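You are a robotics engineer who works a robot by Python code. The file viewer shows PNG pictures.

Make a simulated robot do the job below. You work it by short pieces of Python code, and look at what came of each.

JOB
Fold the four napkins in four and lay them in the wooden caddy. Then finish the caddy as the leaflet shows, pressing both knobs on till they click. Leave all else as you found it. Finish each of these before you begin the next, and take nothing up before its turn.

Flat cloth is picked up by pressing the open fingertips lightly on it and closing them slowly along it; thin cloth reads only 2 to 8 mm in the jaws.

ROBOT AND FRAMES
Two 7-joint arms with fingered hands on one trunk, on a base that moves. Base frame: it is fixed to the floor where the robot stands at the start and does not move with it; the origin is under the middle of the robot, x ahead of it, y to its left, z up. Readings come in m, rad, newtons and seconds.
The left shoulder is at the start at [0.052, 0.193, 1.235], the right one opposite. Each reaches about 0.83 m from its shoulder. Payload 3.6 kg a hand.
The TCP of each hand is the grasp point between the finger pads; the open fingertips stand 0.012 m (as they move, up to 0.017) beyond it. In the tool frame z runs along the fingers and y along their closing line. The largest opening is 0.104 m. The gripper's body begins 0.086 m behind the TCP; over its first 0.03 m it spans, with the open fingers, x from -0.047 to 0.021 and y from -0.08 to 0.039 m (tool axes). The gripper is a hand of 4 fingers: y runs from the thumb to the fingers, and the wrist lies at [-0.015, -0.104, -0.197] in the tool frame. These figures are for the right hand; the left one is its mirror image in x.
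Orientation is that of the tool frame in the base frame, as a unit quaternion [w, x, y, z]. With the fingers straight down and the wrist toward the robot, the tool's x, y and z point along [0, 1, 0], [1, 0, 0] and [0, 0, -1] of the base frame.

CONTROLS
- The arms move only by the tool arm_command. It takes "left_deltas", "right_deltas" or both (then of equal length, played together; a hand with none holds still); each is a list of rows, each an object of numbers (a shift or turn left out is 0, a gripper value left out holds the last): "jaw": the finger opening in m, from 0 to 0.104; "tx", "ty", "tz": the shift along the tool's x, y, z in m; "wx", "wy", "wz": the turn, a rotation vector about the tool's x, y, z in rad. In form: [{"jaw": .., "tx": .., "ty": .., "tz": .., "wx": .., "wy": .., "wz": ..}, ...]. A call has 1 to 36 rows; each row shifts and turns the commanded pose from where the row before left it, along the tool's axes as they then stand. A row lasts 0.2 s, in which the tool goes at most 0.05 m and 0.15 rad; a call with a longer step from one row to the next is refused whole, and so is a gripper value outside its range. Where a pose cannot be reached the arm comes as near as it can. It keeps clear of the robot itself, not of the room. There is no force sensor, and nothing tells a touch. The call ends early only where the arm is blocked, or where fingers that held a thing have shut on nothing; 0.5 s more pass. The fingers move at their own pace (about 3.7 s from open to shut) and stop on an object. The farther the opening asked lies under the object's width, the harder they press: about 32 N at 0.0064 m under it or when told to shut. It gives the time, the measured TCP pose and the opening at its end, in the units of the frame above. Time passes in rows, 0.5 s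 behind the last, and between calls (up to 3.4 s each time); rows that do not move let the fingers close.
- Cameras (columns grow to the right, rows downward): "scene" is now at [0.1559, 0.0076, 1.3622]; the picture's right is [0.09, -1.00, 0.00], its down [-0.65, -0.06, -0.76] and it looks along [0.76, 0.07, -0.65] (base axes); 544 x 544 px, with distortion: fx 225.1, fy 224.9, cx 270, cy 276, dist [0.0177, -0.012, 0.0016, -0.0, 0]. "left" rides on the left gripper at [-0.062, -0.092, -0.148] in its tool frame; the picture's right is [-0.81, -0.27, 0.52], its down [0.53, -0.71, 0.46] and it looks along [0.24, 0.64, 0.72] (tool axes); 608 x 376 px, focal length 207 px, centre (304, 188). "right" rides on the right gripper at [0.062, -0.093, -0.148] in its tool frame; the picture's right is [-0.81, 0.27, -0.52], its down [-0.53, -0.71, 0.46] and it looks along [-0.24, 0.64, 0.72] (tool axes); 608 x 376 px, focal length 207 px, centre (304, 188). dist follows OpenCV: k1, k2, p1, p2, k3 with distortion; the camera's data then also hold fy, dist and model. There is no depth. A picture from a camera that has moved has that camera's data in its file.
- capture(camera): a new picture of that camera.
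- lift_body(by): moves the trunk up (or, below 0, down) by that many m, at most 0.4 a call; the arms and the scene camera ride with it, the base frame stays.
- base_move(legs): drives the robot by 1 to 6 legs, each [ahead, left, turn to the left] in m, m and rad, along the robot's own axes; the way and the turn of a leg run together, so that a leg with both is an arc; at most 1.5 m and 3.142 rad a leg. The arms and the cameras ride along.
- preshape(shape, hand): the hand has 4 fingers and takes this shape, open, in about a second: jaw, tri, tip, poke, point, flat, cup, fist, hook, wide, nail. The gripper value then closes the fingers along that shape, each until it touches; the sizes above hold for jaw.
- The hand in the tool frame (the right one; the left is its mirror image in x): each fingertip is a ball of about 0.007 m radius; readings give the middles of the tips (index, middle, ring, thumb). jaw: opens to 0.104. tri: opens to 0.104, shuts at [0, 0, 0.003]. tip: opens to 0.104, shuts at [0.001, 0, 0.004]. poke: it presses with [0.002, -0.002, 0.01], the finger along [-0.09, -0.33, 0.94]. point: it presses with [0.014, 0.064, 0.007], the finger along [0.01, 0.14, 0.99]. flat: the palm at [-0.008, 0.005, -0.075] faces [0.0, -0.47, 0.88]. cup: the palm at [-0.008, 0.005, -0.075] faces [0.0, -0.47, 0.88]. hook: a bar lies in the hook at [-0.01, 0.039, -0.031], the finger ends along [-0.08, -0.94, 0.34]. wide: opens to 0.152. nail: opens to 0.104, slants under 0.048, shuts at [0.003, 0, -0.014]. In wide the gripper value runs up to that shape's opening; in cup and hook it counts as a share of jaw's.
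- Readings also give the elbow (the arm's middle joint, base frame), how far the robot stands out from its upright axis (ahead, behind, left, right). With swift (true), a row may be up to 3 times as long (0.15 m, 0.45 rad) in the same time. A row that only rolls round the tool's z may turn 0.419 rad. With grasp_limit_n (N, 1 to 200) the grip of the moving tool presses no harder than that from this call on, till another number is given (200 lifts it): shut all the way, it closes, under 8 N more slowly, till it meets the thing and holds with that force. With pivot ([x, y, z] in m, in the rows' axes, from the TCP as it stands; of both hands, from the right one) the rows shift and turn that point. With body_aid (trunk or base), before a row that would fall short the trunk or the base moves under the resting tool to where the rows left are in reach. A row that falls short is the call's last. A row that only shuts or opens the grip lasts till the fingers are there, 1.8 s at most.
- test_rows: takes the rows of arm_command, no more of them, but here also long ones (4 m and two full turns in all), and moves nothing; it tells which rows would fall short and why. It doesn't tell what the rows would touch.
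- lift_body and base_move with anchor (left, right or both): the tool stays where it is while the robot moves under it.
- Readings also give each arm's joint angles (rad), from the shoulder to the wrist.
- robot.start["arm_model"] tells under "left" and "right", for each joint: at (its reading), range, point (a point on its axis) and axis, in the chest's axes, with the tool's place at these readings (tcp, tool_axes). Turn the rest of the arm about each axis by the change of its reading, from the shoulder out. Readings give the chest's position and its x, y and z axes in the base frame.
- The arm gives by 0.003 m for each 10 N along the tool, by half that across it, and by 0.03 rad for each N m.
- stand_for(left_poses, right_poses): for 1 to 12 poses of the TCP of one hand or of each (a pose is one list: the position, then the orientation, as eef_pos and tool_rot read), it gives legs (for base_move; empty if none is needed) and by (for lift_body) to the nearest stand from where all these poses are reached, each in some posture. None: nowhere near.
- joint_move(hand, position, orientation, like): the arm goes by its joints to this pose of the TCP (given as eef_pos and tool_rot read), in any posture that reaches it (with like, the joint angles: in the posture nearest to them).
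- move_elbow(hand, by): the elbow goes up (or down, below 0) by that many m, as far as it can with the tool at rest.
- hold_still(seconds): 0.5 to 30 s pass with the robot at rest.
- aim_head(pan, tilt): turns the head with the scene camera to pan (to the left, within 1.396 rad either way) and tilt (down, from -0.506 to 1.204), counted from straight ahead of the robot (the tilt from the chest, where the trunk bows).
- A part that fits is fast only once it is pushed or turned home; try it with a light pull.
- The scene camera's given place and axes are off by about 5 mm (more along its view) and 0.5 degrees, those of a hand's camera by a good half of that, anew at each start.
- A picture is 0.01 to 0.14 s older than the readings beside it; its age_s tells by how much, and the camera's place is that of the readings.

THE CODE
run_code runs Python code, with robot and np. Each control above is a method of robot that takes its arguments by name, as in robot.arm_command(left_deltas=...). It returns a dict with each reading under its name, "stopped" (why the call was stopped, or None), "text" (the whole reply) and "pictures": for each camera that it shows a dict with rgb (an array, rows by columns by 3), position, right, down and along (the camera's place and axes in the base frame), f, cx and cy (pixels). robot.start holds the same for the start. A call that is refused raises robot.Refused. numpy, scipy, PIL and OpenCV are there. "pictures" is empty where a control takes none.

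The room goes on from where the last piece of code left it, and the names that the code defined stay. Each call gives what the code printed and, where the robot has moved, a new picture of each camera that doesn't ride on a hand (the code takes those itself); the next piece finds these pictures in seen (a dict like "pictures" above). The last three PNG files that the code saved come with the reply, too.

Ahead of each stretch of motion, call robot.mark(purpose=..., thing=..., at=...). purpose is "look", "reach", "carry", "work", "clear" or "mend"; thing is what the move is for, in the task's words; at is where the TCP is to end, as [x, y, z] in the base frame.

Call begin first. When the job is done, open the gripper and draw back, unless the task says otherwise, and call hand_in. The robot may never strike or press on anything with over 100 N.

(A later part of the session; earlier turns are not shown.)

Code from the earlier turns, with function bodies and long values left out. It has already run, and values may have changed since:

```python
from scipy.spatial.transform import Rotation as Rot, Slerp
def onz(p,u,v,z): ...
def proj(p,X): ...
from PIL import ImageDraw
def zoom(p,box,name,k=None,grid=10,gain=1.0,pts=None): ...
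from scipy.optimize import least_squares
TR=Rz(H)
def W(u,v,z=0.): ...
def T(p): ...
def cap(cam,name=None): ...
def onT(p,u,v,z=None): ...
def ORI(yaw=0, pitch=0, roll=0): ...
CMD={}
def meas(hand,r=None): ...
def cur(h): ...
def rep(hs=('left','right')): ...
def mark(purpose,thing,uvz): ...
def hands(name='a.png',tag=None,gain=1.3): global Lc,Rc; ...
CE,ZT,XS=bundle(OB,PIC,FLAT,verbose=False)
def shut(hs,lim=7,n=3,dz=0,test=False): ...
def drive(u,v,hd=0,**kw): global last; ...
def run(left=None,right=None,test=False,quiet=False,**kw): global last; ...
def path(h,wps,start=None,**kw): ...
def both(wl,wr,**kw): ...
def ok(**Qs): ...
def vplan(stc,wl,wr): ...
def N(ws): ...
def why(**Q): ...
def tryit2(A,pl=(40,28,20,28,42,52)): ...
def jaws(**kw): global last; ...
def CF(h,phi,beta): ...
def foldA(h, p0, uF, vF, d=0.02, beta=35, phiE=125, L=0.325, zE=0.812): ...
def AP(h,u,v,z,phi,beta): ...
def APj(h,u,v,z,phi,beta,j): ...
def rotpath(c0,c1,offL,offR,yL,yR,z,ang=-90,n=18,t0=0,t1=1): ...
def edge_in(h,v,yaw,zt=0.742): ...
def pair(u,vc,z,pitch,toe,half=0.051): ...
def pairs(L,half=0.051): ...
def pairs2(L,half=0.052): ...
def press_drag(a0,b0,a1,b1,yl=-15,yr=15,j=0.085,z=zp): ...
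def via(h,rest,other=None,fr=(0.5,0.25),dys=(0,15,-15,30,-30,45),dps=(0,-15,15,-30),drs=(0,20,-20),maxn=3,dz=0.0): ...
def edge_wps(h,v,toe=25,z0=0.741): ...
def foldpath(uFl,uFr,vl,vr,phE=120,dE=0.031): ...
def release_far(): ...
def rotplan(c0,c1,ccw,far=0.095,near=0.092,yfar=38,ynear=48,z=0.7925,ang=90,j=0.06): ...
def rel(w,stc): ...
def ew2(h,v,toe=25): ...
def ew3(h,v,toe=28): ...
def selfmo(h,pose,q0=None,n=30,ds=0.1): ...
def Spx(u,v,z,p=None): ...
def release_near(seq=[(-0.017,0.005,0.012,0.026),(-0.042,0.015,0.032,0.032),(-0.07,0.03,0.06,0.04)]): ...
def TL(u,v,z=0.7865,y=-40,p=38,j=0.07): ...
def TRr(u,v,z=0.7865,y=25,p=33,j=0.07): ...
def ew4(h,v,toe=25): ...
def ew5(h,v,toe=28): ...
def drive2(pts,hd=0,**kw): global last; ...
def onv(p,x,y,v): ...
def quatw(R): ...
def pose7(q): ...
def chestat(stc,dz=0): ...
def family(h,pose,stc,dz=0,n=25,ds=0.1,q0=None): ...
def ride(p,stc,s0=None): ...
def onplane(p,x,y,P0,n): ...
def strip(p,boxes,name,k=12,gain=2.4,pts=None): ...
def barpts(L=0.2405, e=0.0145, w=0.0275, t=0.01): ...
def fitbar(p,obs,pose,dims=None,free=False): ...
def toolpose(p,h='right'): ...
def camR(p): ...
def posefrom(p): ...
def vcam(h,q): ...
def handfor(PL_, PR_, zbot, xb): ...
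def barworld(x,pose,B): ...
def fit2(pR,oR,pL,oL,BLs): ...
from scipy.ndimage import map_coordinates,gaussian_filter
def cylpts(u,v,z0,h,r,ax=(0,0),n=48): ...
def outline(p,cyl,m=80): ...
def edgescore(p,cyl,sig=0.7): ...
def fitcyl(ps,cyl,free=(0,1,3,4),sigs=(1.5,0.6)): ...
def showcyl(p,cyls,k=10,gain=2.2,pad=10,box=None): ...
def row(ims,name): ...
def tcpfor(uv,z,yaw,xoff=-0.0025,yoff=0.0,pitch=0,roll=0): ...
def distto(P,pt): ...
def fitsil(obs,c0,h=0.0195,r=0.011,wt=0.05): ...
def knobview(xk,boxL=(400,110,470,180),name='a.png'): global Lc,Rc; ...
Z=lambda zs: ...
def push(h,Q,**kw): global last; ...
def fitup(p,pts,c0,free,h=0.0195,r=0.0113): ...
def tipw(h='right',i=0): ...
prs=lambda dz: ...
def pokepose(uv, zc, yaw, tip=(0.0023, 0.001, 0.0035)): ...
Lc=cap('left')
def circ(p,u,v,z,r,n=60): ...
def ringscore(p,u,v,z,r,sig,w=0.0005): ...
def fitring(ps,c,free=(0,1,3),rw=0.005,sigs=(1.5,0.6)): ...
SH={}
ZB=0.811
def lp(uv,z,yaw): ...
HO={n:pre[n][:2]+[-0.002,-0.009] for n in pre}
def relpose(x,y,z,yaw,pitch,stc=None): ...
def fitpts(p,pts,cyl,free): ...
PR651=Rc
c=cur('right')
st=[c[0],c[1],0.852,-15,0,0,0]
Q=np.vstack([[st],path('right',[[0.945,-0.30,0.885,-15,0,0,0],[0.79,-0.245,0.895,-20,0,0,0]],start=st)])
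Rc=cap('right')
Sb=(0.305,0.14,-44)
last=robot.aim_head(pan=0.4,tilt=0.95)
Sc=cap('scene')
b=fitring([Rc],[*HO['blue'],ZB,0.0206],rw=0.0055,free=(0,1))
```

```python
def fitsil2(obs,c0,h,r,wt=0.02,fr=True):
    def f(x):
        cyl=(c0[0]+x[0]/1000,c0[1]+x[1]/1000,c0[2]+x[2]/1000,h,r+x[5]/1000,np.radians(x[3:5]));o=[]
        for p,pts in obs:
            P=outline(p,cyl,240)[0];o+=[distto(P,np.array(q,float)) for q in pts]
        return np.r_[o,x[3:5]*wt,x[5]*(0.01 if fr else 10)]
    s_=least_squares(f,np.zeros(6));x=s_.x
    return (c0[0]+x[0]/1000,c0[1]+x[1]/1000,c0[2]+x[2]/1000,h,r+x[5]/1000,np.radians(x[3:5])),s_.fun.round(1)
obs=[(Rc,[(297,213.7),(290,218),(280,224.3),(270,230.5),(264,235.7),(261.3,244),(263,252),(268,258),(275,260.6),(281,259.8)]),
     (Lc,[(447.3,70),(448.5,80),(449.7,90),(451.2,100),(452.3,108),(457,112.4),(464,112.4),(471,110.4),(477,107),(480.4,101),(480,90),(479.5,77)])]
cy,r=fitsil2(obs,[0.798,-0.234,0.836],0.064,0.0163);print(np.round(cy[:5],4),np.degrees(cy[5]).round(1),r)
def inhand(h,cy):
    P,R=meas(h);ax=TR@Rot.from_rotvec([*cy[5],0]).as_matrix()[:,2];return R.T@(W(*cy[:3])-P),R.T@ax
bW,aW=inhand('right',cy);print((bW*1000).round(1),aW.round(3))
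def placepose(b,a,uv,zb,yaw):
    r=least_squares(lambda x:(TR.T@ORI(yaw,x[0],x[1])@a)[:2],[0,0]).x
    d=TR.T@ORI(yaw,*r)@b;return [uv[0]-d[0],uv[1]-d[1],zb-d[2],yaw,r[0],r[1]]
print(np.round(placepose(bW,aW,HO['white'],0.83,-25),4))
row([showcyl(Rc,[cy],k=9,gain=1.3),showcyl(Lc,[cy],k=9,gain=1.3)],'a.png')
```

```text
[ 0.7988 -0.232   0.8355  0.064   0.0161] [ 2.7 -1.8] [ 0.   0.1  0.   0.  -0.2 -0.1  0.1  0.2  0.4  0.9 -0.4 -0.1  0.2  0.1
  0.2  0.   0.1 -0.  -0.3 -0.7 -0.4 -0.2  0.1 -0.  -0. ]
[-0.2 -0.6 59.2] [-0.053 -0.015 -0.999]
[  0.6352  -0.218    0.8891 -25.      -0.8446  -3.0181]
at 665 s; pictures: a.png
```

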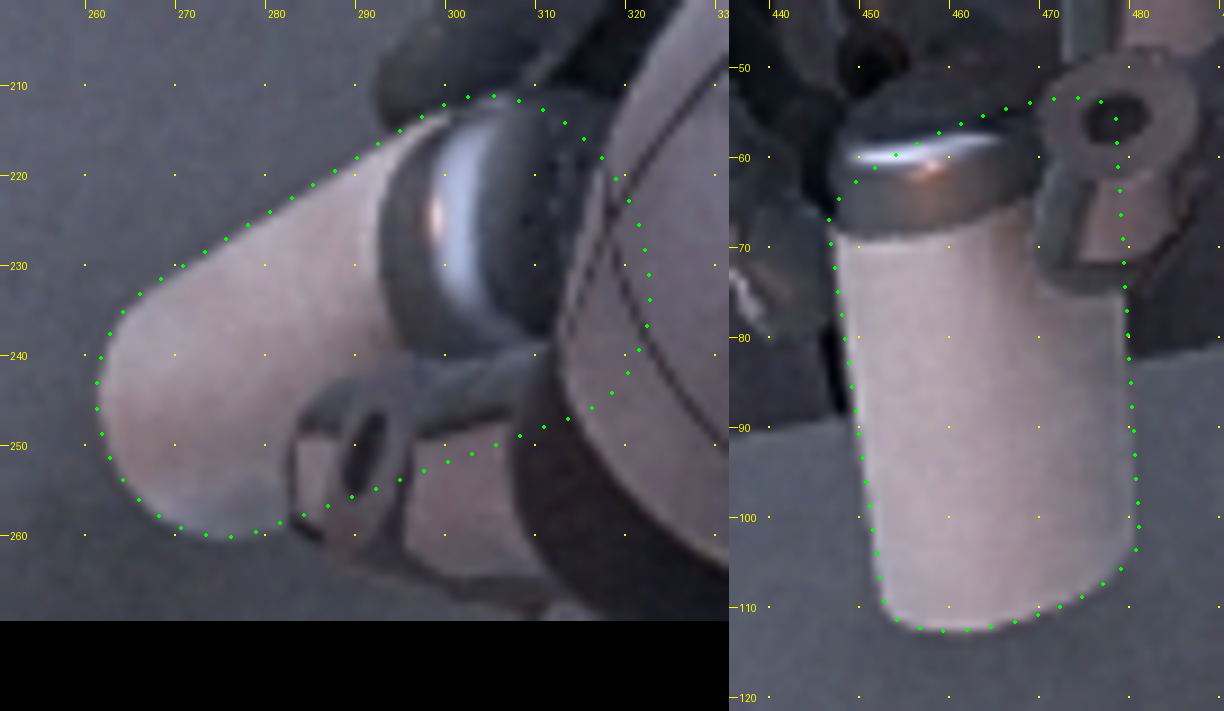

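```python
g=placepose(bW,aW,HO['white']+[0.002,0.001],0.828,-12)
run(right=path('right',[[0.70,-0.225,0.897,-14,-0.5,-2,0],g+[0]]))
print(T(last['right_elbow']).round(3),last['right_fingertips'])
Rc=cap('right');Lc=cap('left');PR667=Rc
def drawring(im,p,box,k,ring,rw=0.0055):
    d=ImageDraw.Draw(im)
    for rr in(ring[3],ring[3]+rw):
        for x,y in circ(p,*ring[:3],rr,48):
            X=(x-box[0]+.5)*k;Y=(y-box[1]+.5)*k;d.ellipse([X-1.5,Y-1.5,X+1.5,Y+1.5],fill=(255,0,0))
    return im
def heldcyl(h,b,a,hh,r):
    P,R=meas(h);ax=TR.T@R@a;return (*T(P+R@b),hh,r,(-np.arcsin(ax[1]),np.arcsin(ax[0])))
cy=heldcyl('right',bW,aW,0.064,0.0161)
box=(225,200,335,310)
row([drawring(showcyl(Rc,[cy],k=10,gain=1.4,box=box),Rc,box,10,(*HO['white'],ZB,0.017))],'a.png')
```

```text
t 666.2
right at [ 0.6361 -0.2165  0.8875] [-12.   -0.7  -3. ] w 0.0209 | err mm [-0.5  0.   0.4] tips [[0.0161, 0.0036], [0.0183, 0.004], [0.0099, -0.0001], [-0.0231, 0.0035]]
[ 0.264 -0.231  0.988] [[0.0061, 0.0161, 0.0036], [-0.0103, 0.0183, 0.004], [-0.0273, 0.0099, -0.0001], [-0.0003, -0.0231, 0.0035]]
at 666 s; pictures: scene, a.png
```

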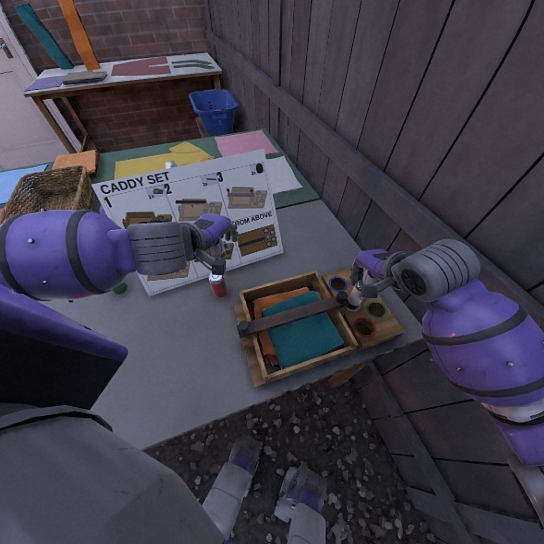

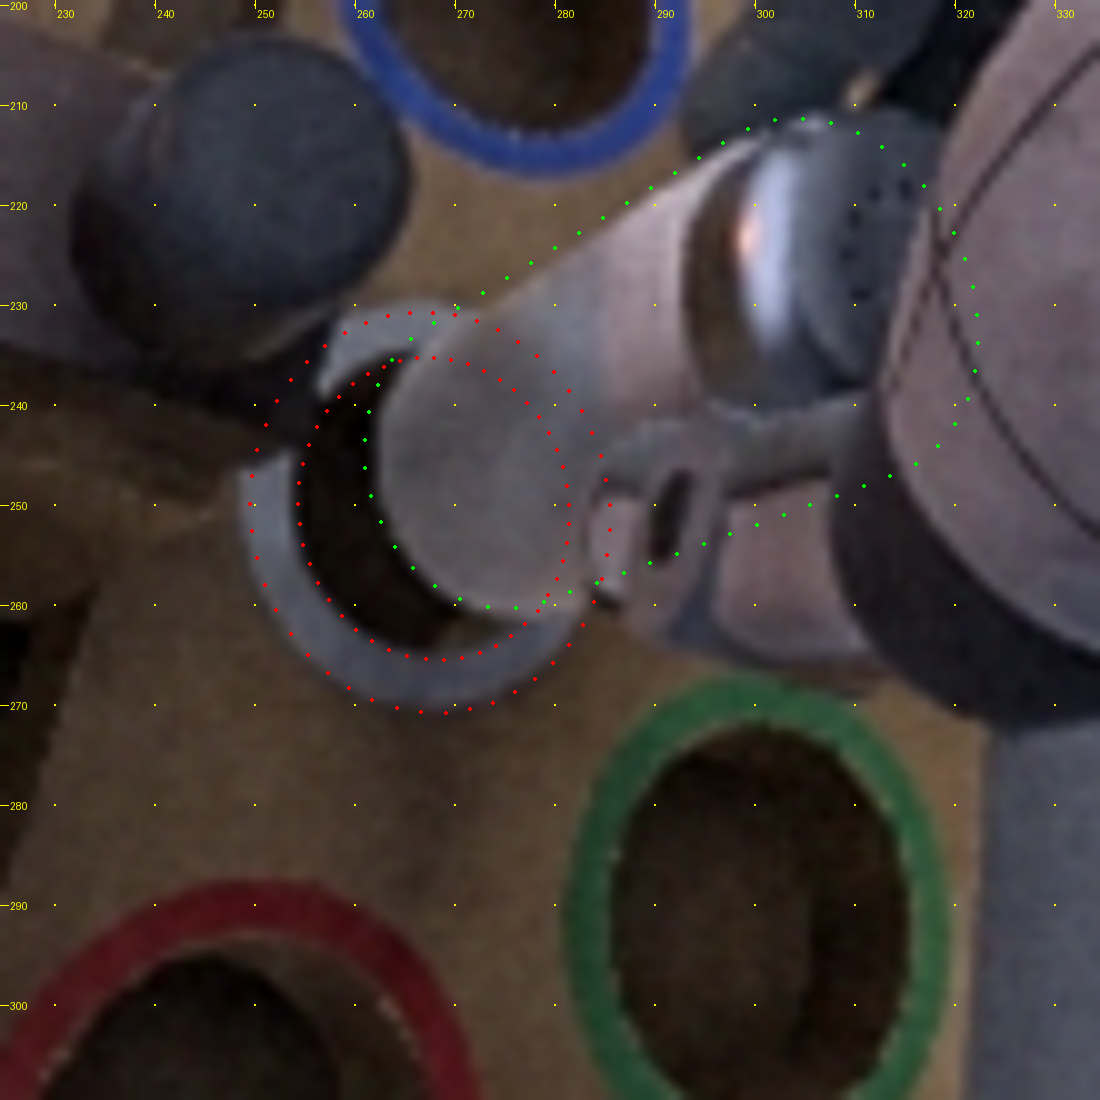

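```python
def fitringpts(p,inner,outer,ring,rw=0.0055,free=(0,1)):
    ring=np.array(ring,float);free=list(free)
    def f(x):
        c=ring.copy();c[free]+=x/1000;o=[]
        for pts,rr in((inner,c[3]),(outer,c[3]+rw)):
            for q in pts: t=T(onz(p,*q,c[2]));o.append((np.hypot(t[0]-c[0],t[1]-c[1])-rr)*1000)
        return o
    s_=least_squares(f,np.zeros(len(free)));ring[free]+=s_.x/1000;return ring.round(4),s_.fun.round(1)
rg,r=fitringpts(Rc,[(253.7,250),(256,257.7),(261,263),(268,265.2),(275,263.3),(257,239),(262,235.2)],[(248.7,250),(252,261.5),(259,268.5),(268,270.8),(277,267.8),(260,231.5),(267,229.7)],(*HO['white'],ZB,0.017));print(rg,r)
for n in('blue','red','green'):print(n,fitring([Rc],[*HO[n],ZB,0.0207],rw=0.0055,free=(0,1)),HO[n])
pts=[(297,214.3),(290,218.8),(280,225.7),(272,231),(265,236.5),(262.2,245),(264,253),(269,259),(276,261.4),(281,260.7)]
def refoot(p,pts,cy,wt=0.15):
    def mk(x): return (cy[0]+x[0]/1000,cy[1]+x[1]/1000,cy[2],cy[3],cy[4],np.array(cy[5])+np.radians(x[2:4]))
    def f(x):
        P=outline(p,mk(x),240)[0];return np.r_[[distto(P,np.array(q,float)) for q in pts],x[2:4]*wt]
    s_=least_squares(f,np.zeros(4));return mk(s_.x),s_.fun.round(1)
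cy2,r=refoot(Rc,pts,cy);print(np.round(cy[:3],4),np.round(cy2[:3],4),np.degrees(cy2[5]).round(1),r)
print('offset mm',((np.array(cy2[:2])-rg[:2])*1000).round(1))
```

```text
[ 0.6327 -0.2194  0.811   0.017 ] [-0.1 -0.2 -0.2  0.1  0.6  0.4  0.6  0.1  0.2  0.4  0.5  0.5  0.   0.8]
blue [ 0.7012 -0.2166  0.811   0.0207] [ 0.7013 -0.2188]
red [ 0.5648 -0.214   0.811   0.0207] [ 0.5643 -0.2149]
green [ 0.5977 -0.2708  0.811   0.0207] [ 0.5975 -0.2705]
[ 0.6341 -0.2194  0.8284] [ 0.6333 -0.2211  0.8284] [-0.9  0.9] [-0.1  0.1 -0.   0.   0.1 -0.  -0.1  0.  -0.   0.2 -0.1  0.2]
offset mm [ 0.6 -1.7]
at 666 s; pictures: none, as the robot has not moved
```

```python
c=cur('right');d=np.array([-0.0006,0.0017,0,0,0,0,0])
bW,aW=inhand('right',cy2)
run(right=np.array([c+d-[0,0,z,0,0,0,0] for z in(0.006,0.012,0.0155)]))
Rc=cap('right');cy=heldcyl('right',bW,aW,0.064,0.0161);print(np.round(cy[:3],4),rg)
box=(245,205,325,285)
row([drawring(showcyl(Rc,[cy],k=12,gain=1.5,box=box),Rc,box,12,rg)],'a.png')
```

```text
t 667.2
right at [ 0.6362 -0.2153  0.8713] [-12.   -0.8  -2.9] w 0.0209 | err mm [ 0.2 -0.5 -0.3] tips [[0.0161, 0.0036], [0.0183, 0.004], [0.0099, -0.0001], [-0.0231, 0.0035]]
[ 0.6334 -0.2198  0.8122] [ 0.6327 -0.2194  0.811   0.017 ]
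at 667 s; pictures: scene, a.png
```

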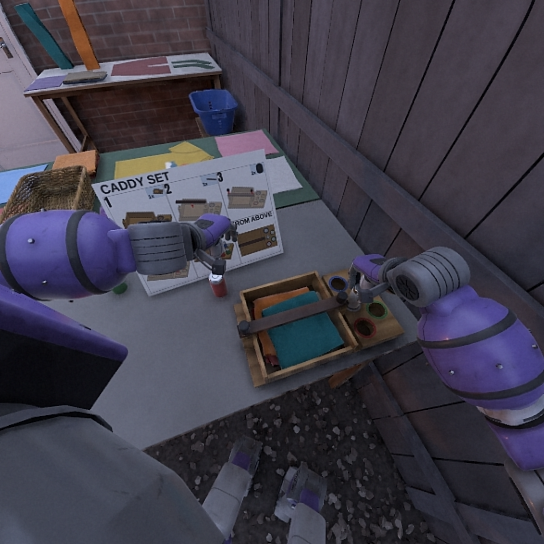

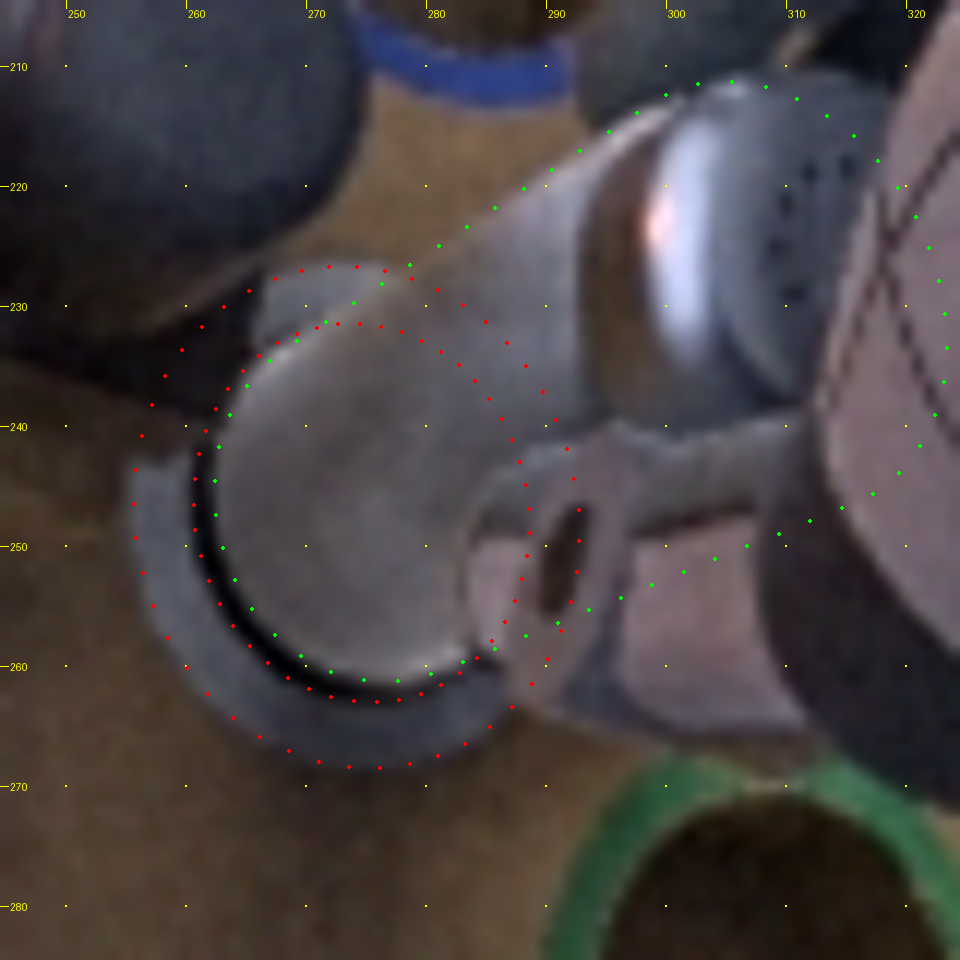

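```python
c=cur('right');d=np.array([-0.0005,0.0002,0,0,0,0,0])
run(right=np.array([c+d-[0,0,z,0,0,0,0] for z in(0.002,0.005,0.009,0.013)]))
Rc=cap('right');cy=heldcyl('right',bW,aW,0.064,0.0161);print(np.round(cy[:3],4),rg)
row([drawring(showcyl(Rc,[cy],k=12,gain=1.5,box=box),Rc,box,12,rg)],'a.png')
```

```text
t 668.9
right at [ 0.6352 -0.2155  0.8591] [-12.   -0.8  -2.9] w 0.0209 | err mm [-0.3 -0.9  0.5] tips [[0.0161, 0.0036], [0.0183, 0.004], [0.0099, -0.0001], [-0.0231, 0.0035]]
[ 0.6323 -0.22    0.8   ] [ 0.6327 -0.2194  0.811   0.017 ]
at 669 s; pictures: scene, a.png
```

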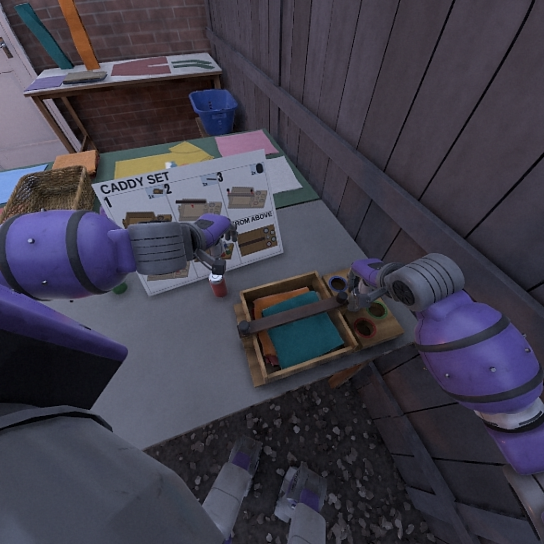

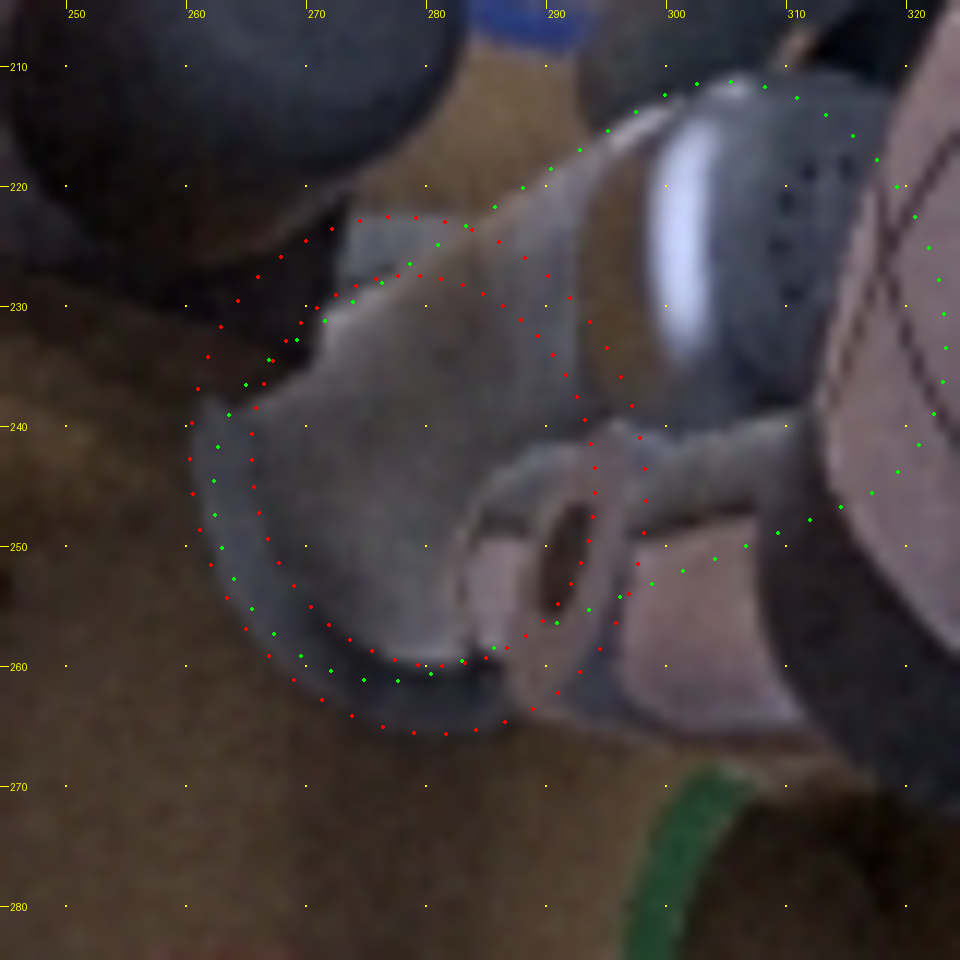

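```python
c=cur('right')
run(right=np.array([c-[0,0,z,0,0,0,0] for z in(0.004,0.008,0.0105)]))
cy=heldcyl('right',bW,aW,0.064,0.0161);print(np.round(cy[:3],4))
Rc=cap('right');row([drawring(showcyl(Rc,[cy],k=12,gain=1.5,box=box),Rc,box,12,rg)],'a.png')
```

```text
t 669.8
right at [ 0.6359 -0.2151  0.8497] [-12.   -0.7  -2.8] w 0.0209 | err mm [ 0.3 -0.5  1.6] tips [[0.0161, 0.0036], [0.0183, 0.004], [0.0099, -0.0001], [-0.0231, 0.0035]]
[ 0.6331 -0.2196  0.7906]
at 670 s; pictures: scene, a.png
```

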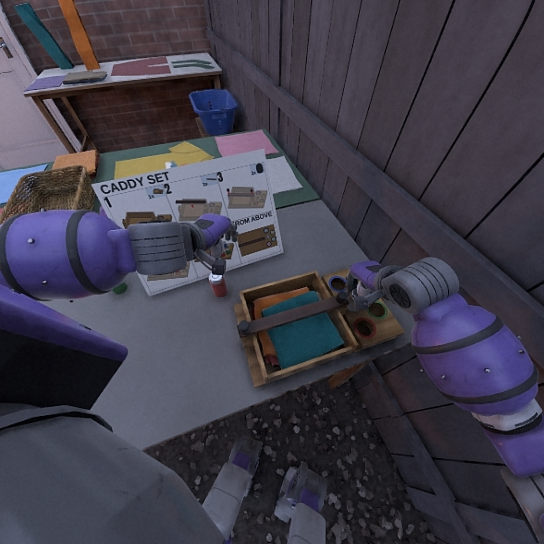

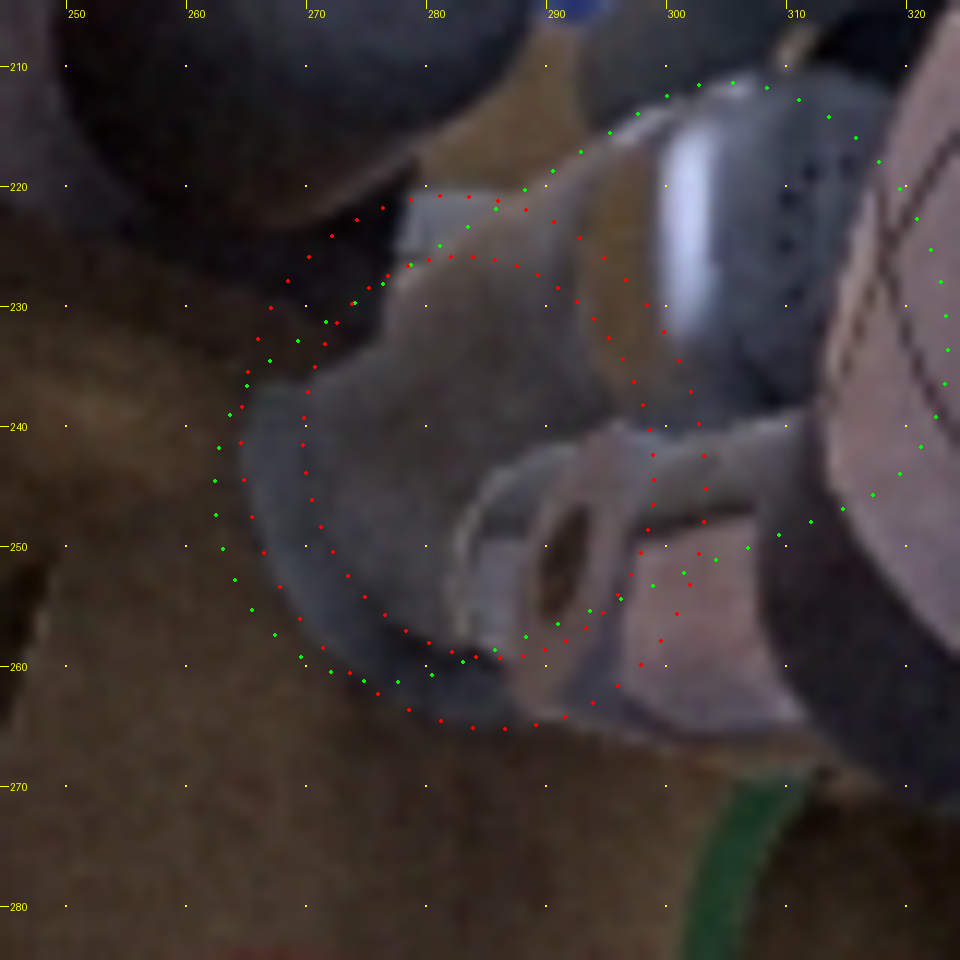

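```python
mark('clear','white shaker',[0.44,-0.27,0.88])
c=cur('right');c[2]+=0.001;c[6]=0.046
run(right=np.array([c]),quiet=True)
Rc=cap('right');PR671=Rc
gl=tcpfor(SH['red'][:2],0.886,-40,xoff=0.004)
wr=[[c[0],c[1],0.893,-12,2,-2,0.046],[0.58,-0.232,0.905,-20,16,0,0.046],[0.445,-0.265,0.88,-35,45,0,0.046]]
cl=cur('left')
wl=[[cl[0],cl[1]+0.008,0.93,-36,12,0,0.058],[0.807,0.082,0.91,-38,5,0,0.058],gl+[0.058]]
Q=both(wl,wr);print(len(Q['left']),Q['right'][:4].round(3))
d=vcam('right',wr[-1]);print(T(d['position']).round(3),np.round(proj(d,[W(*HO[n],ZB) for n in('red','green','yellow','blue')])))
print(ok(**Q))
```

```text
10 [[  0.636  -0.215   0.862 -11.952  -0.428  -2.728   0.046]
 [  0.635  -0.215   0.894 -12.065   2.426  -1.959   0.046]
 [  0.615  -0.221   0.902 -15.154   8.335  -1.249   0.046]
 [  0.589  -0.229   0.905 -18.815  13.984  -0.333   0.046]]
[ 0.338 -0.116  0.92 ] [[176. 206.]
 [212. 205.]
 [200. 184.]
 [161. 162.]]
True
at 671 s; pictures: scene
```

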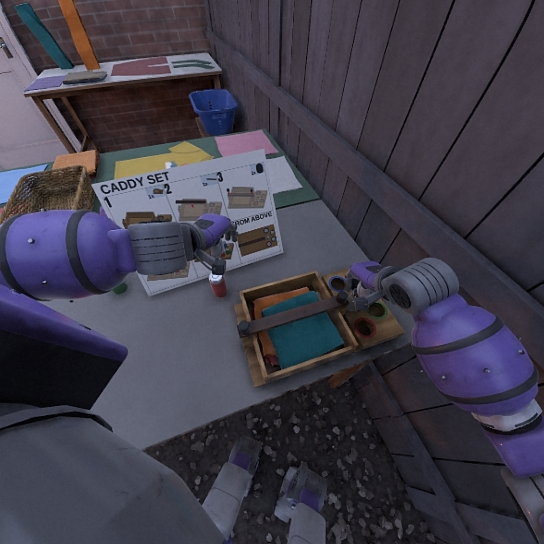

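```python
mark('reach','red shaker',tcpfor(SH['red'][:2],0.843,-40,xoff=0.004))
run(**Q)
print(T(last['right_elbow']).round(3),T(last['left_elbow']).round(3))
Sc=cap('scene');hands(gain=1.7);PL674,PR674,PS674=Lc,Rc,Sc
k=fitcyl([Lc],[*SH['red'][:2],ZT,0.074,0.0188],free=(0,1));print(k)
row([showcyl(Lc,[k],k=9,pad=20,gain=1.7)],'b.png')
```

```text
t 673.4
left at [0.8027 0.0965 0.8868] [-40.    0.2  -0.1] w 0.0565 | err mm [0.3 0.1 0.8] tips [[0.0346, 0.0042], [0.036, 0.0035], [0.0359, -0.0003], [-0.0368, 0.0029]]
right at [ 0.4444 -0.2659  0.8799] [-35.1  45.    0.2] w 0.0443 | err mm [-0.6 -0.9 -0.1] tips [[0.03, 0.0053], [0.0308, 0.0045], [0.0307, -0.0007], [-0.0312, 0.0038]]
[ 0.018 -0.005  0.99 ] [0.702 0.449 1.175]
[0.8044 0.099  0.7827 0.074  0.0188]
at 673 s; pictures: scene, a.png, b.png
```

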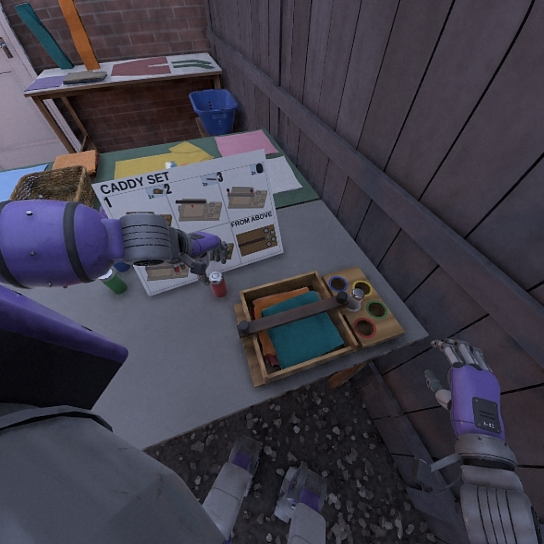

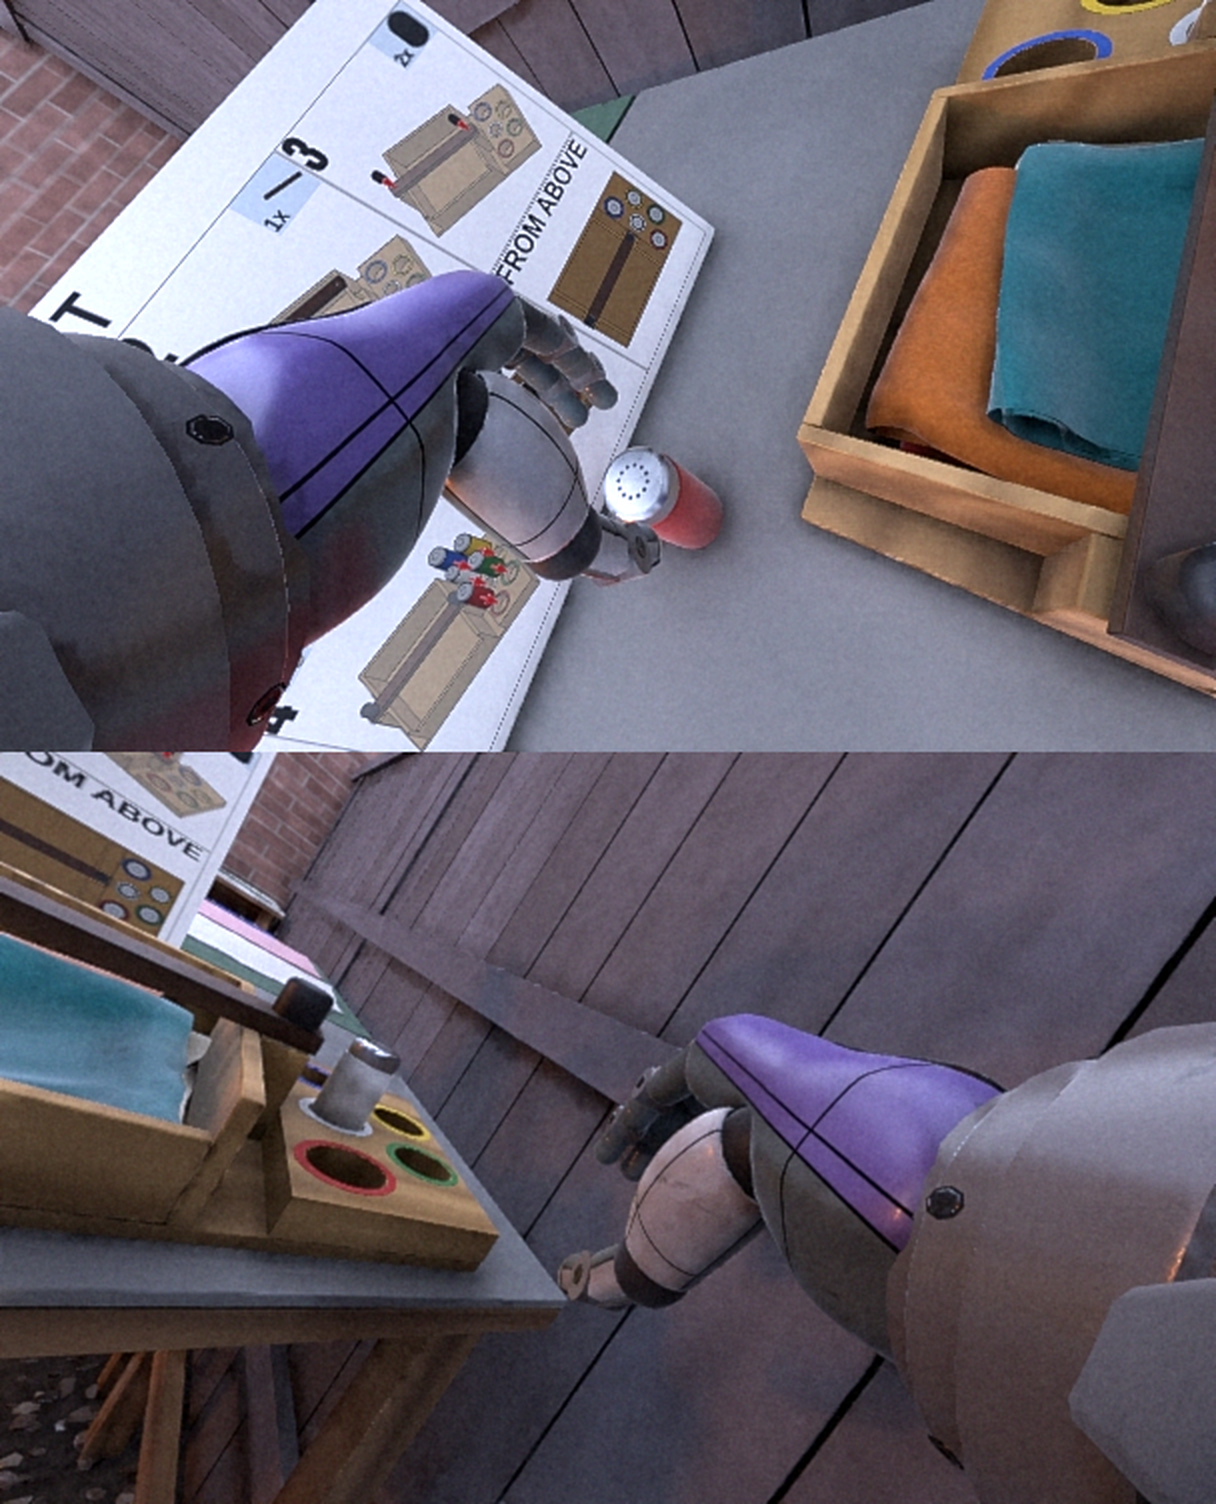

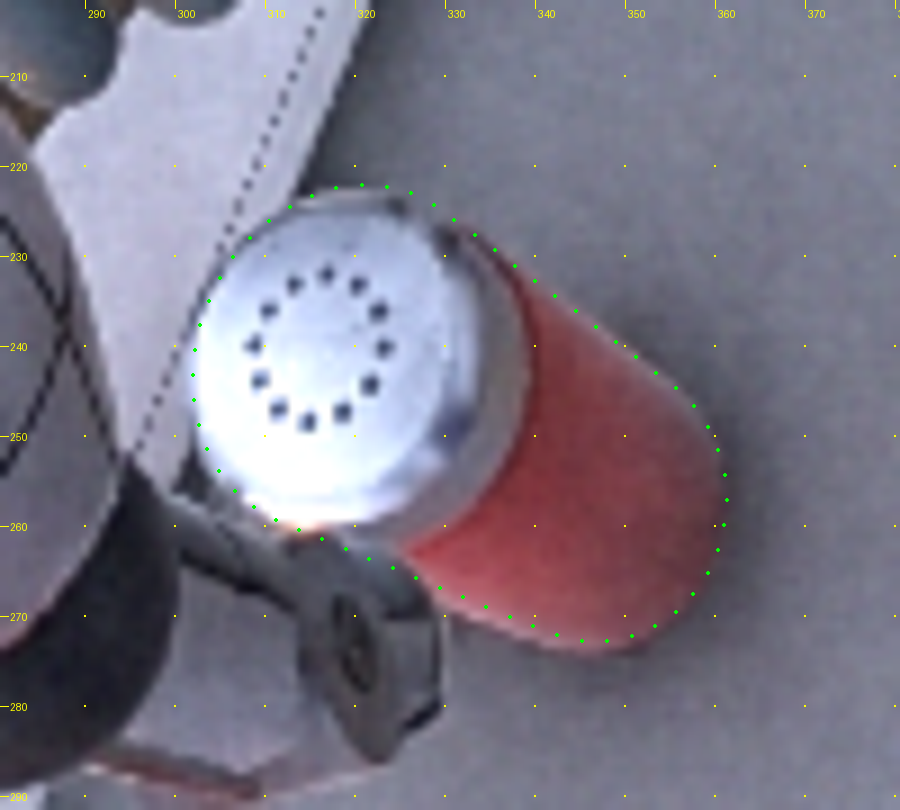

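```python
w,r=fitpts(Lc,[(334,227.7),(342,234),(350,239.7),(357,246),(361.5,255),(360.5,264),(355,271.3),(347,274.2),(338,272.8),(331,269.5)],[0.8044,0.099,ZT,0.064,0.019],[0,1,4]);print(w,r)
print([onT(Lc,315.9,240.3,z) for z in(0.857,0.86)])
def graspL(uv,yaw,z=0.8425,xoff=0.003,j=0.056):
    g=tcpfor(uv,z,yaw,xoff=xoff);c=cur('left')
    Q=np.array([[(c[0]+g[0]*3)/4,(c[1]+g[1]*3)/4,c[2]-0.007,yaw,0,0,j]]+[g[:2]+[zz]+g[3:]+[j] for zz in(0.866,0.851,z)])
    run(left=Q,quiet=True)
    shut(['left'],lim=9,n=2);print(last['left_fingertips'])
graspL(w[:2],-40)
Lc=cap('left');PL677=Lc
row([showcyl(Lc,[w],k=9,pad=20,gain=1.7)],'a.png')
```

```text
[0.805  0.0999 0.7827 0.064  0.0201] [ 0.1 -0.1  0.2 -0.3  0.1  0.1  0.  -0.2  0.3 -0.2]
[array([0.8068, 0.0998, 0.857 ]), array([0.8049, 0.0999, 0.86  ])]
t 676.5
left at [0.8033 0.0979 0.8424] [-40.    0.2  -0.1] w 0.0328 | err mm [ 0.2  0.3 -0.1] tips [[0.0226, 0.004], [0.0234, 0.0038], [0.0171, 0.0], [-0.026, 0.0026]]
[[-0.0059, 0.0226, 0.004], [0.0109, 0.0234, 0.0038], [0.0267, 0.0171, 0.0], [0.0007, -0.026, 0.0026]]
at 676 s; pictures: scene, a.png
```

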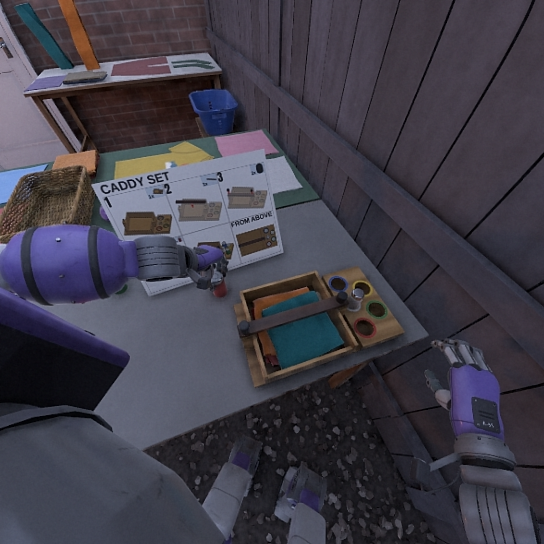

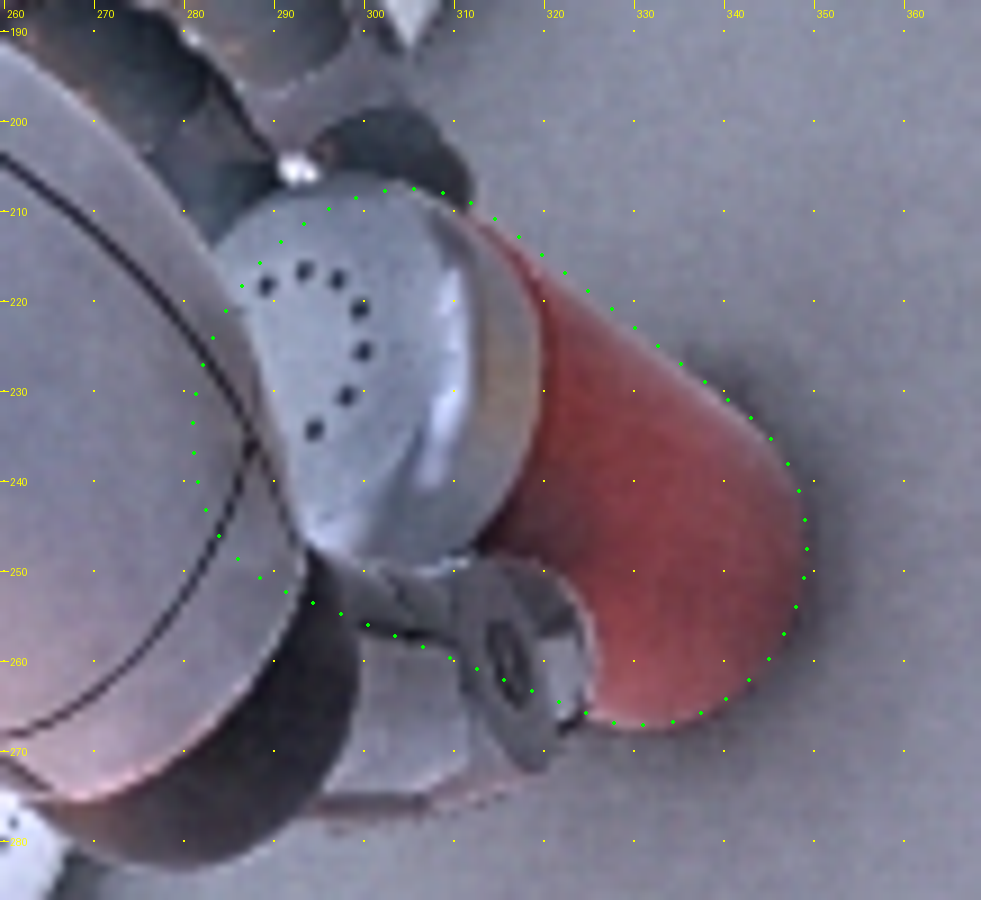

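```python
HO['red']=np.array([0.5647,-0.2143]);HO['blue']=np.array([0.701,-0.2168]);HO['green']=np.array([0.5977,-0.2707])
cyR=(*w[:2],ZT,0.064,0.020,(0,0));bR,aR=inhand('left',cyR);print((bR*1000).round(1))
g=placepose(bR,aR,HO['red'],0.829,-76)
mark('carry','red shaker',[g[0],g[1],0.851])
c=cur('left');st=[c[0],c[1],0.853,-40,0,0,0]
wl=[[0.795,0.09,0.905,-42,0,0,0],[0.72,-0.01,0.945,-54,0,0,0],[0.60,-0.16,0.945,-70,0,0,0],[g[0]+0.002,g[1]+0.004,0.915,-76,0,0,0],g+[0]]
Q=np.vstack([[st],path('left',wl,start=st)]);print(Q[:,:4].round(3));why(left=Q)
```

```text
[ 2.7 -0.2 59.7]
[[ 8.0300e-01  9.8000e-02  8.5300e-01 -4.0000e+01]
 [ 8.0300e-01  9.7000e-02  8.6100e-01 -4.0173e+01]
 [ 8.0000e-01  9.5000e-02  8.8600e-01 -4.0910e+01]
 [ 7.8700e-01  8.1000e-02  9.1600e-01 -4.3515e+01]
 [ 7.6700e-01  5.3000e-02  9.3200e-01 -4.6902e+01]
 [ 7.4500e-01  2.4000e-02  9.4100e-01 -5.0223e+01]
 [ 7.2300e-01 -6.0000e-03  9.4500e-01 -5.3551e+01]
 [ 7.0000e-01 -3.6000e-02  9.4500e-01 -5.6818e+01]
 [ 6.7600e-01 -6.5000e-02  9.4500e-01 -5.9899e+01]
 [ 6.5200e-01 -9.4000e-02  9.4500e-01 -6.2908e+01]
 [ 6.2900e-01 -1.2300e-01  9.4500e-01 -6.5952e+01]
 [ 6.0600e-01 -1.5200e-01  9.4500e-01 -6.9153e+01]
 [ 5.8400e-01 -1.8200e-01  9.3900e-01 -7.2736e+01]
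 [ 5.6600e-01 -2.0800e-01  9.2100e-01 -7.5822e+01]
 [ 5.6200e-01 -2.1500e-01  8.9700e-01 -7.6000e+01]
 [ 5.6200e-01 -2.1500e-01  8.8900e-01 -7.6000e+01]]
every row is in reach
at 676 s; pictures: scene
```

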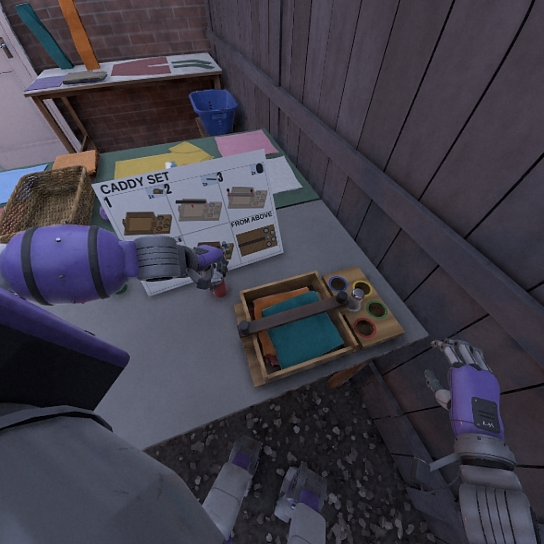

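```python
run(left=Q)
print(T(last['left_elbow']).round(3),last['left_joint angles'],last['left_fingertips'])
Lc=cap('left');Rc=cap('right');PL680,PR680=Lc,Rc
cy=heldcyl('left',bR,aR,0.064,0.020);rg=(*HO['red'],ZB,0.0208)
bl=(285,200,375,290);br=(135,135,215,235)
row([drawring(showcyl(Lc,[cy],k=9,gain=1.7,box=bl),Lc,bl,9,rg),drawring(showcyl(Rc,[cy],k=8,gain=2.2,box=br),Rc,br,8,rg)],'a.png')
```

```text
t 680.0
left at [ 0.5622 -0.215   0.8883] [-75.8   0.   -0.4] w 0.0331 | err mm [ 0.  -0.1 -0.4] tips [[0.0229, 0.0037], [0.0234, 0.0038], [0.0171, 0.0], [-0.0248, 0.0018]]
[0.664 0.144 1.004] [1.08, 0.264, -1.127, 1.929, 0.374, -1.431, 0.693] [[-0.0069, 0.0229, 0.0037], [0.0109, 0.0234, 0.0038], [0.0267, 0.0171, 0.0], [-0.0003, -0.0248, 0.0018]]
at 680 s; pictures: scene, a.png
```

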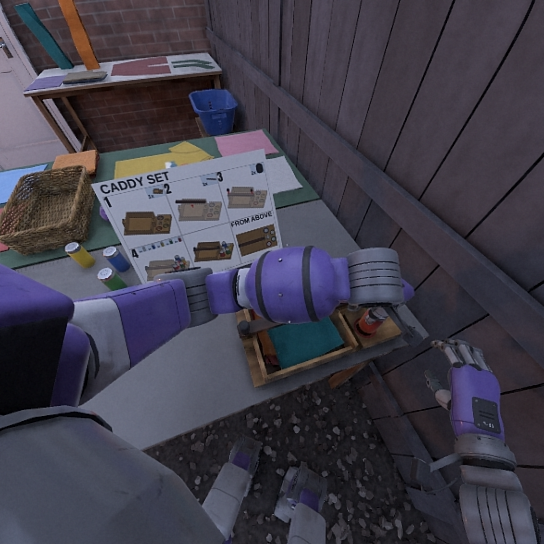

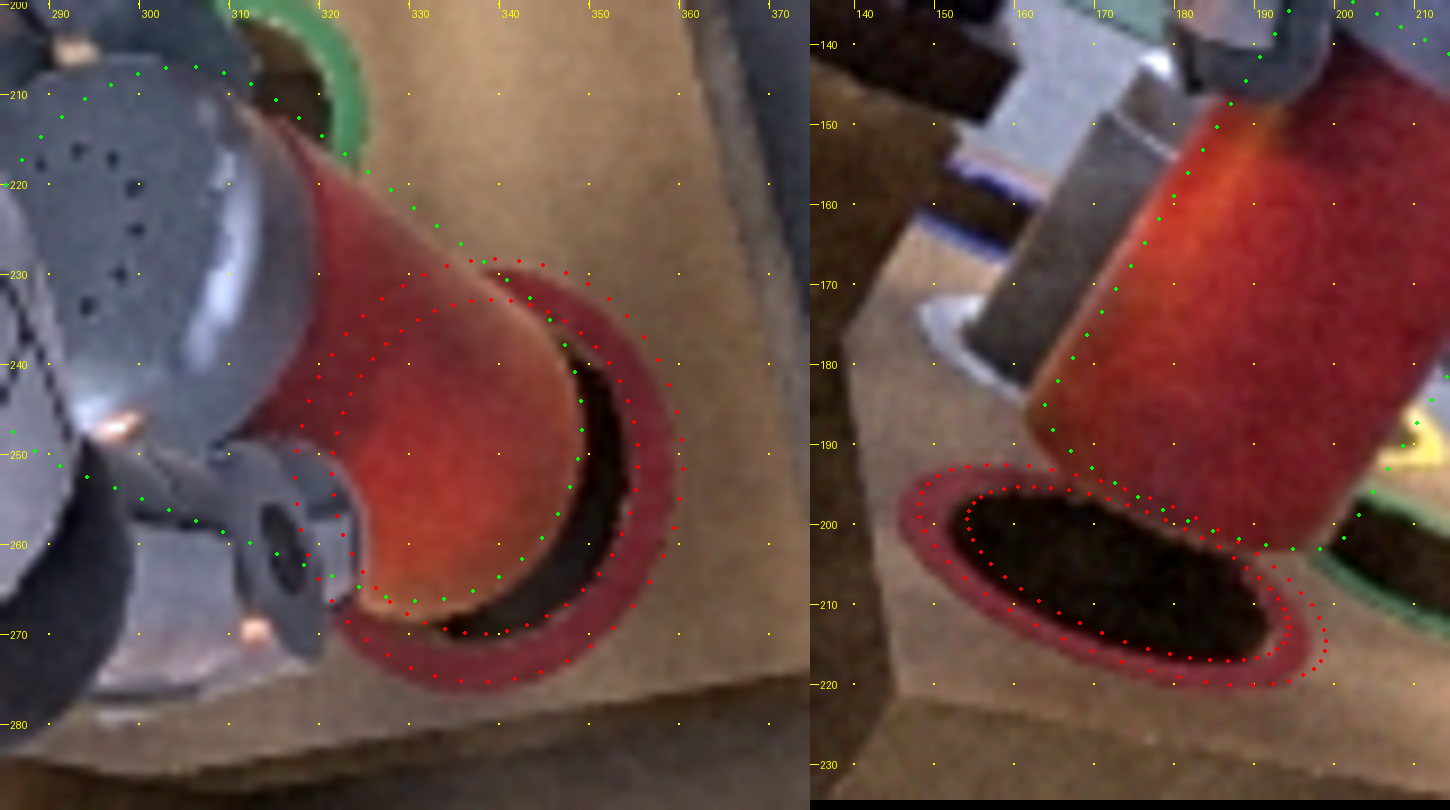

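```python
def snap(p,P,n,rng=2.5):
    if '_g0.6' not in p: p['_g0.6']=np.stack([gaussian_filter(np.sqrt(p['rgb'][...,i].astype(float)),0.6) for i in range(3)])
    f=lambda X:np.array([map_coordinates(g,[X[:,1],X[:,0]],order=1,mode='nearest') for g in p['_g0.6']])
    ts=np.arange(-rng,rng+0.01,0.1);G=np.array([np.linalg.norm(f(P+(t+0.6)*n)-f(P+(t-0.6)*n),axis=0) for t in ts])
    G=gaussian_filter(G,(2,0.7));i=G.argmax(0);okk=(i>1)&(i<len(ts)-2)
    return (P+ts[i][:,None]*n)[okk]
def inside(P,Q,m=0): return np.array([distto(P,q)<m for q in Q])
def autofoot(p,cy,mask,rng=2.5,wt=0.15):
    for it in range(2):
        P,n=outline(p,cy,120);m=np.array([mask(*q) for q in P]);pts=snap(p,P[m],n[m],rng if it==0 else 1.3)
        def mk(x): return (cy[0]+x[0]/1000,cy[1]+x[1]/1000,cy[2],cy[3],cy[4],np.array(cy[5])+np.radians(x[2:4]))
        def f(x):
            O=outline(p,mk(x),160)[0];return np.r_[[distto(O,q) for q in pts],x[2:4]*wt]
        s_=least_squares(f,np.zeros(4),loss='soft_l1',f_scale=0.3);cy=mk(s_.x)
    return cy,np.round(np.median(np.abs(s_.fun)),2)
def autoring(p,ring,mask,rng=2.2,rw=0.0055):
    ring=np.array(ring,float)
    for it in range(2):
        S=[]
        for rr in(ring[3],ring[3]+rw):
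            P=circ(p,*ring[:3],rr,72);n=circ(p,*ring[:3],rr+0.001,72)-P;tg=np.roll(P,-1,0)-np.roll(P,1,0);nn=np.c_[tg[:,1],-tg[:,0]];nn/=np.linalg.norm(nn,axis=1)[:,None]
            m=np.array([mask(*q) for q in P]);S.append((np.array([T(onz(p,*q,ring[2]))[:2] for q in snap(p,P[m],nn[m],rng if it==0 else 1.3)]),rr))
        f=lambda x:np.concatenate([(np.linalg.norm(A-ring[:2]-x/1000,axis=1)-rr)*1000 for A,rr in S if len(A)])
        s_=least_squares(f,np.zeros(2),loss='soft_l1',f_scale=0.4);ring[:2]+=s_.x/1000
    return ring,np.round(np.median(np.abs(s_.fun)),2)
maskL=lambda x,y:(x>327 or (x>314 and y<230))
def measureL(cy,rg,extra=lambda x,y:True):
    cy2,e=autofoot(Lc,cy,maskL);O=outline(Lc,cy2,100)[0]
    rg2,e2=autoring(Lc,rg,lambda x,y:x>327 and distto(O,np.array([x,y]))>2 and extra(x,y))
    off=np.array(cy2[:2])-rg2[:2];print('left cam: foot',np.round(cy2[:3],4),'tilt',np.degrees(cy2[5]).round(1),e,'ring',rg2.round(4),e2,'offset mm',(off*1000).round(1))
    return cy2,rg2,off
cy2,rg2,off=measureL(cy,rg)
cy3,e=autofoot(Rc,cy,lambda x,y:y>152 and not(x>200 and y>195),rng=3);O=outline(Rc,cy3,100)[0]
rg3,e2=autoring(Rc,rg,lambda x,y:distto(O,np.array([x,y]))>2,rng=2.5)
print('right cam',np.round(cy3[:3],4),np.degrees(cy3[5]).round(1),e,rg3.round(4),e2,((np.array(cy3[:2])-rg3[:2])*1000).round(1))
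row([drawring(showcyl(Lc,[cy2],k=9,gain=1.7,box=bl),Lc,bl,9,rg2),drawring(showcyl(Rc,[cy3],k=8,gain=2.2,box=br),Rc,br,8,rg3)],'a.png')
```

```text
left cam: foot [ 0.5643 -0.2121  0.8286] tilt [2.  1.3] 0.07 ring [ 0.5663 -0.2134  0.811   0.0208] 0.17 offset mm [-2.   1.3]
right cam [ 0.5633 -0.2111  0.8286] [-0.1 -1.9] 0.17 [ 0.5624 -0.2116  0.811   0.0208] 0.51 [0.9 0.4]
at 680 s; pictures: a.png
```

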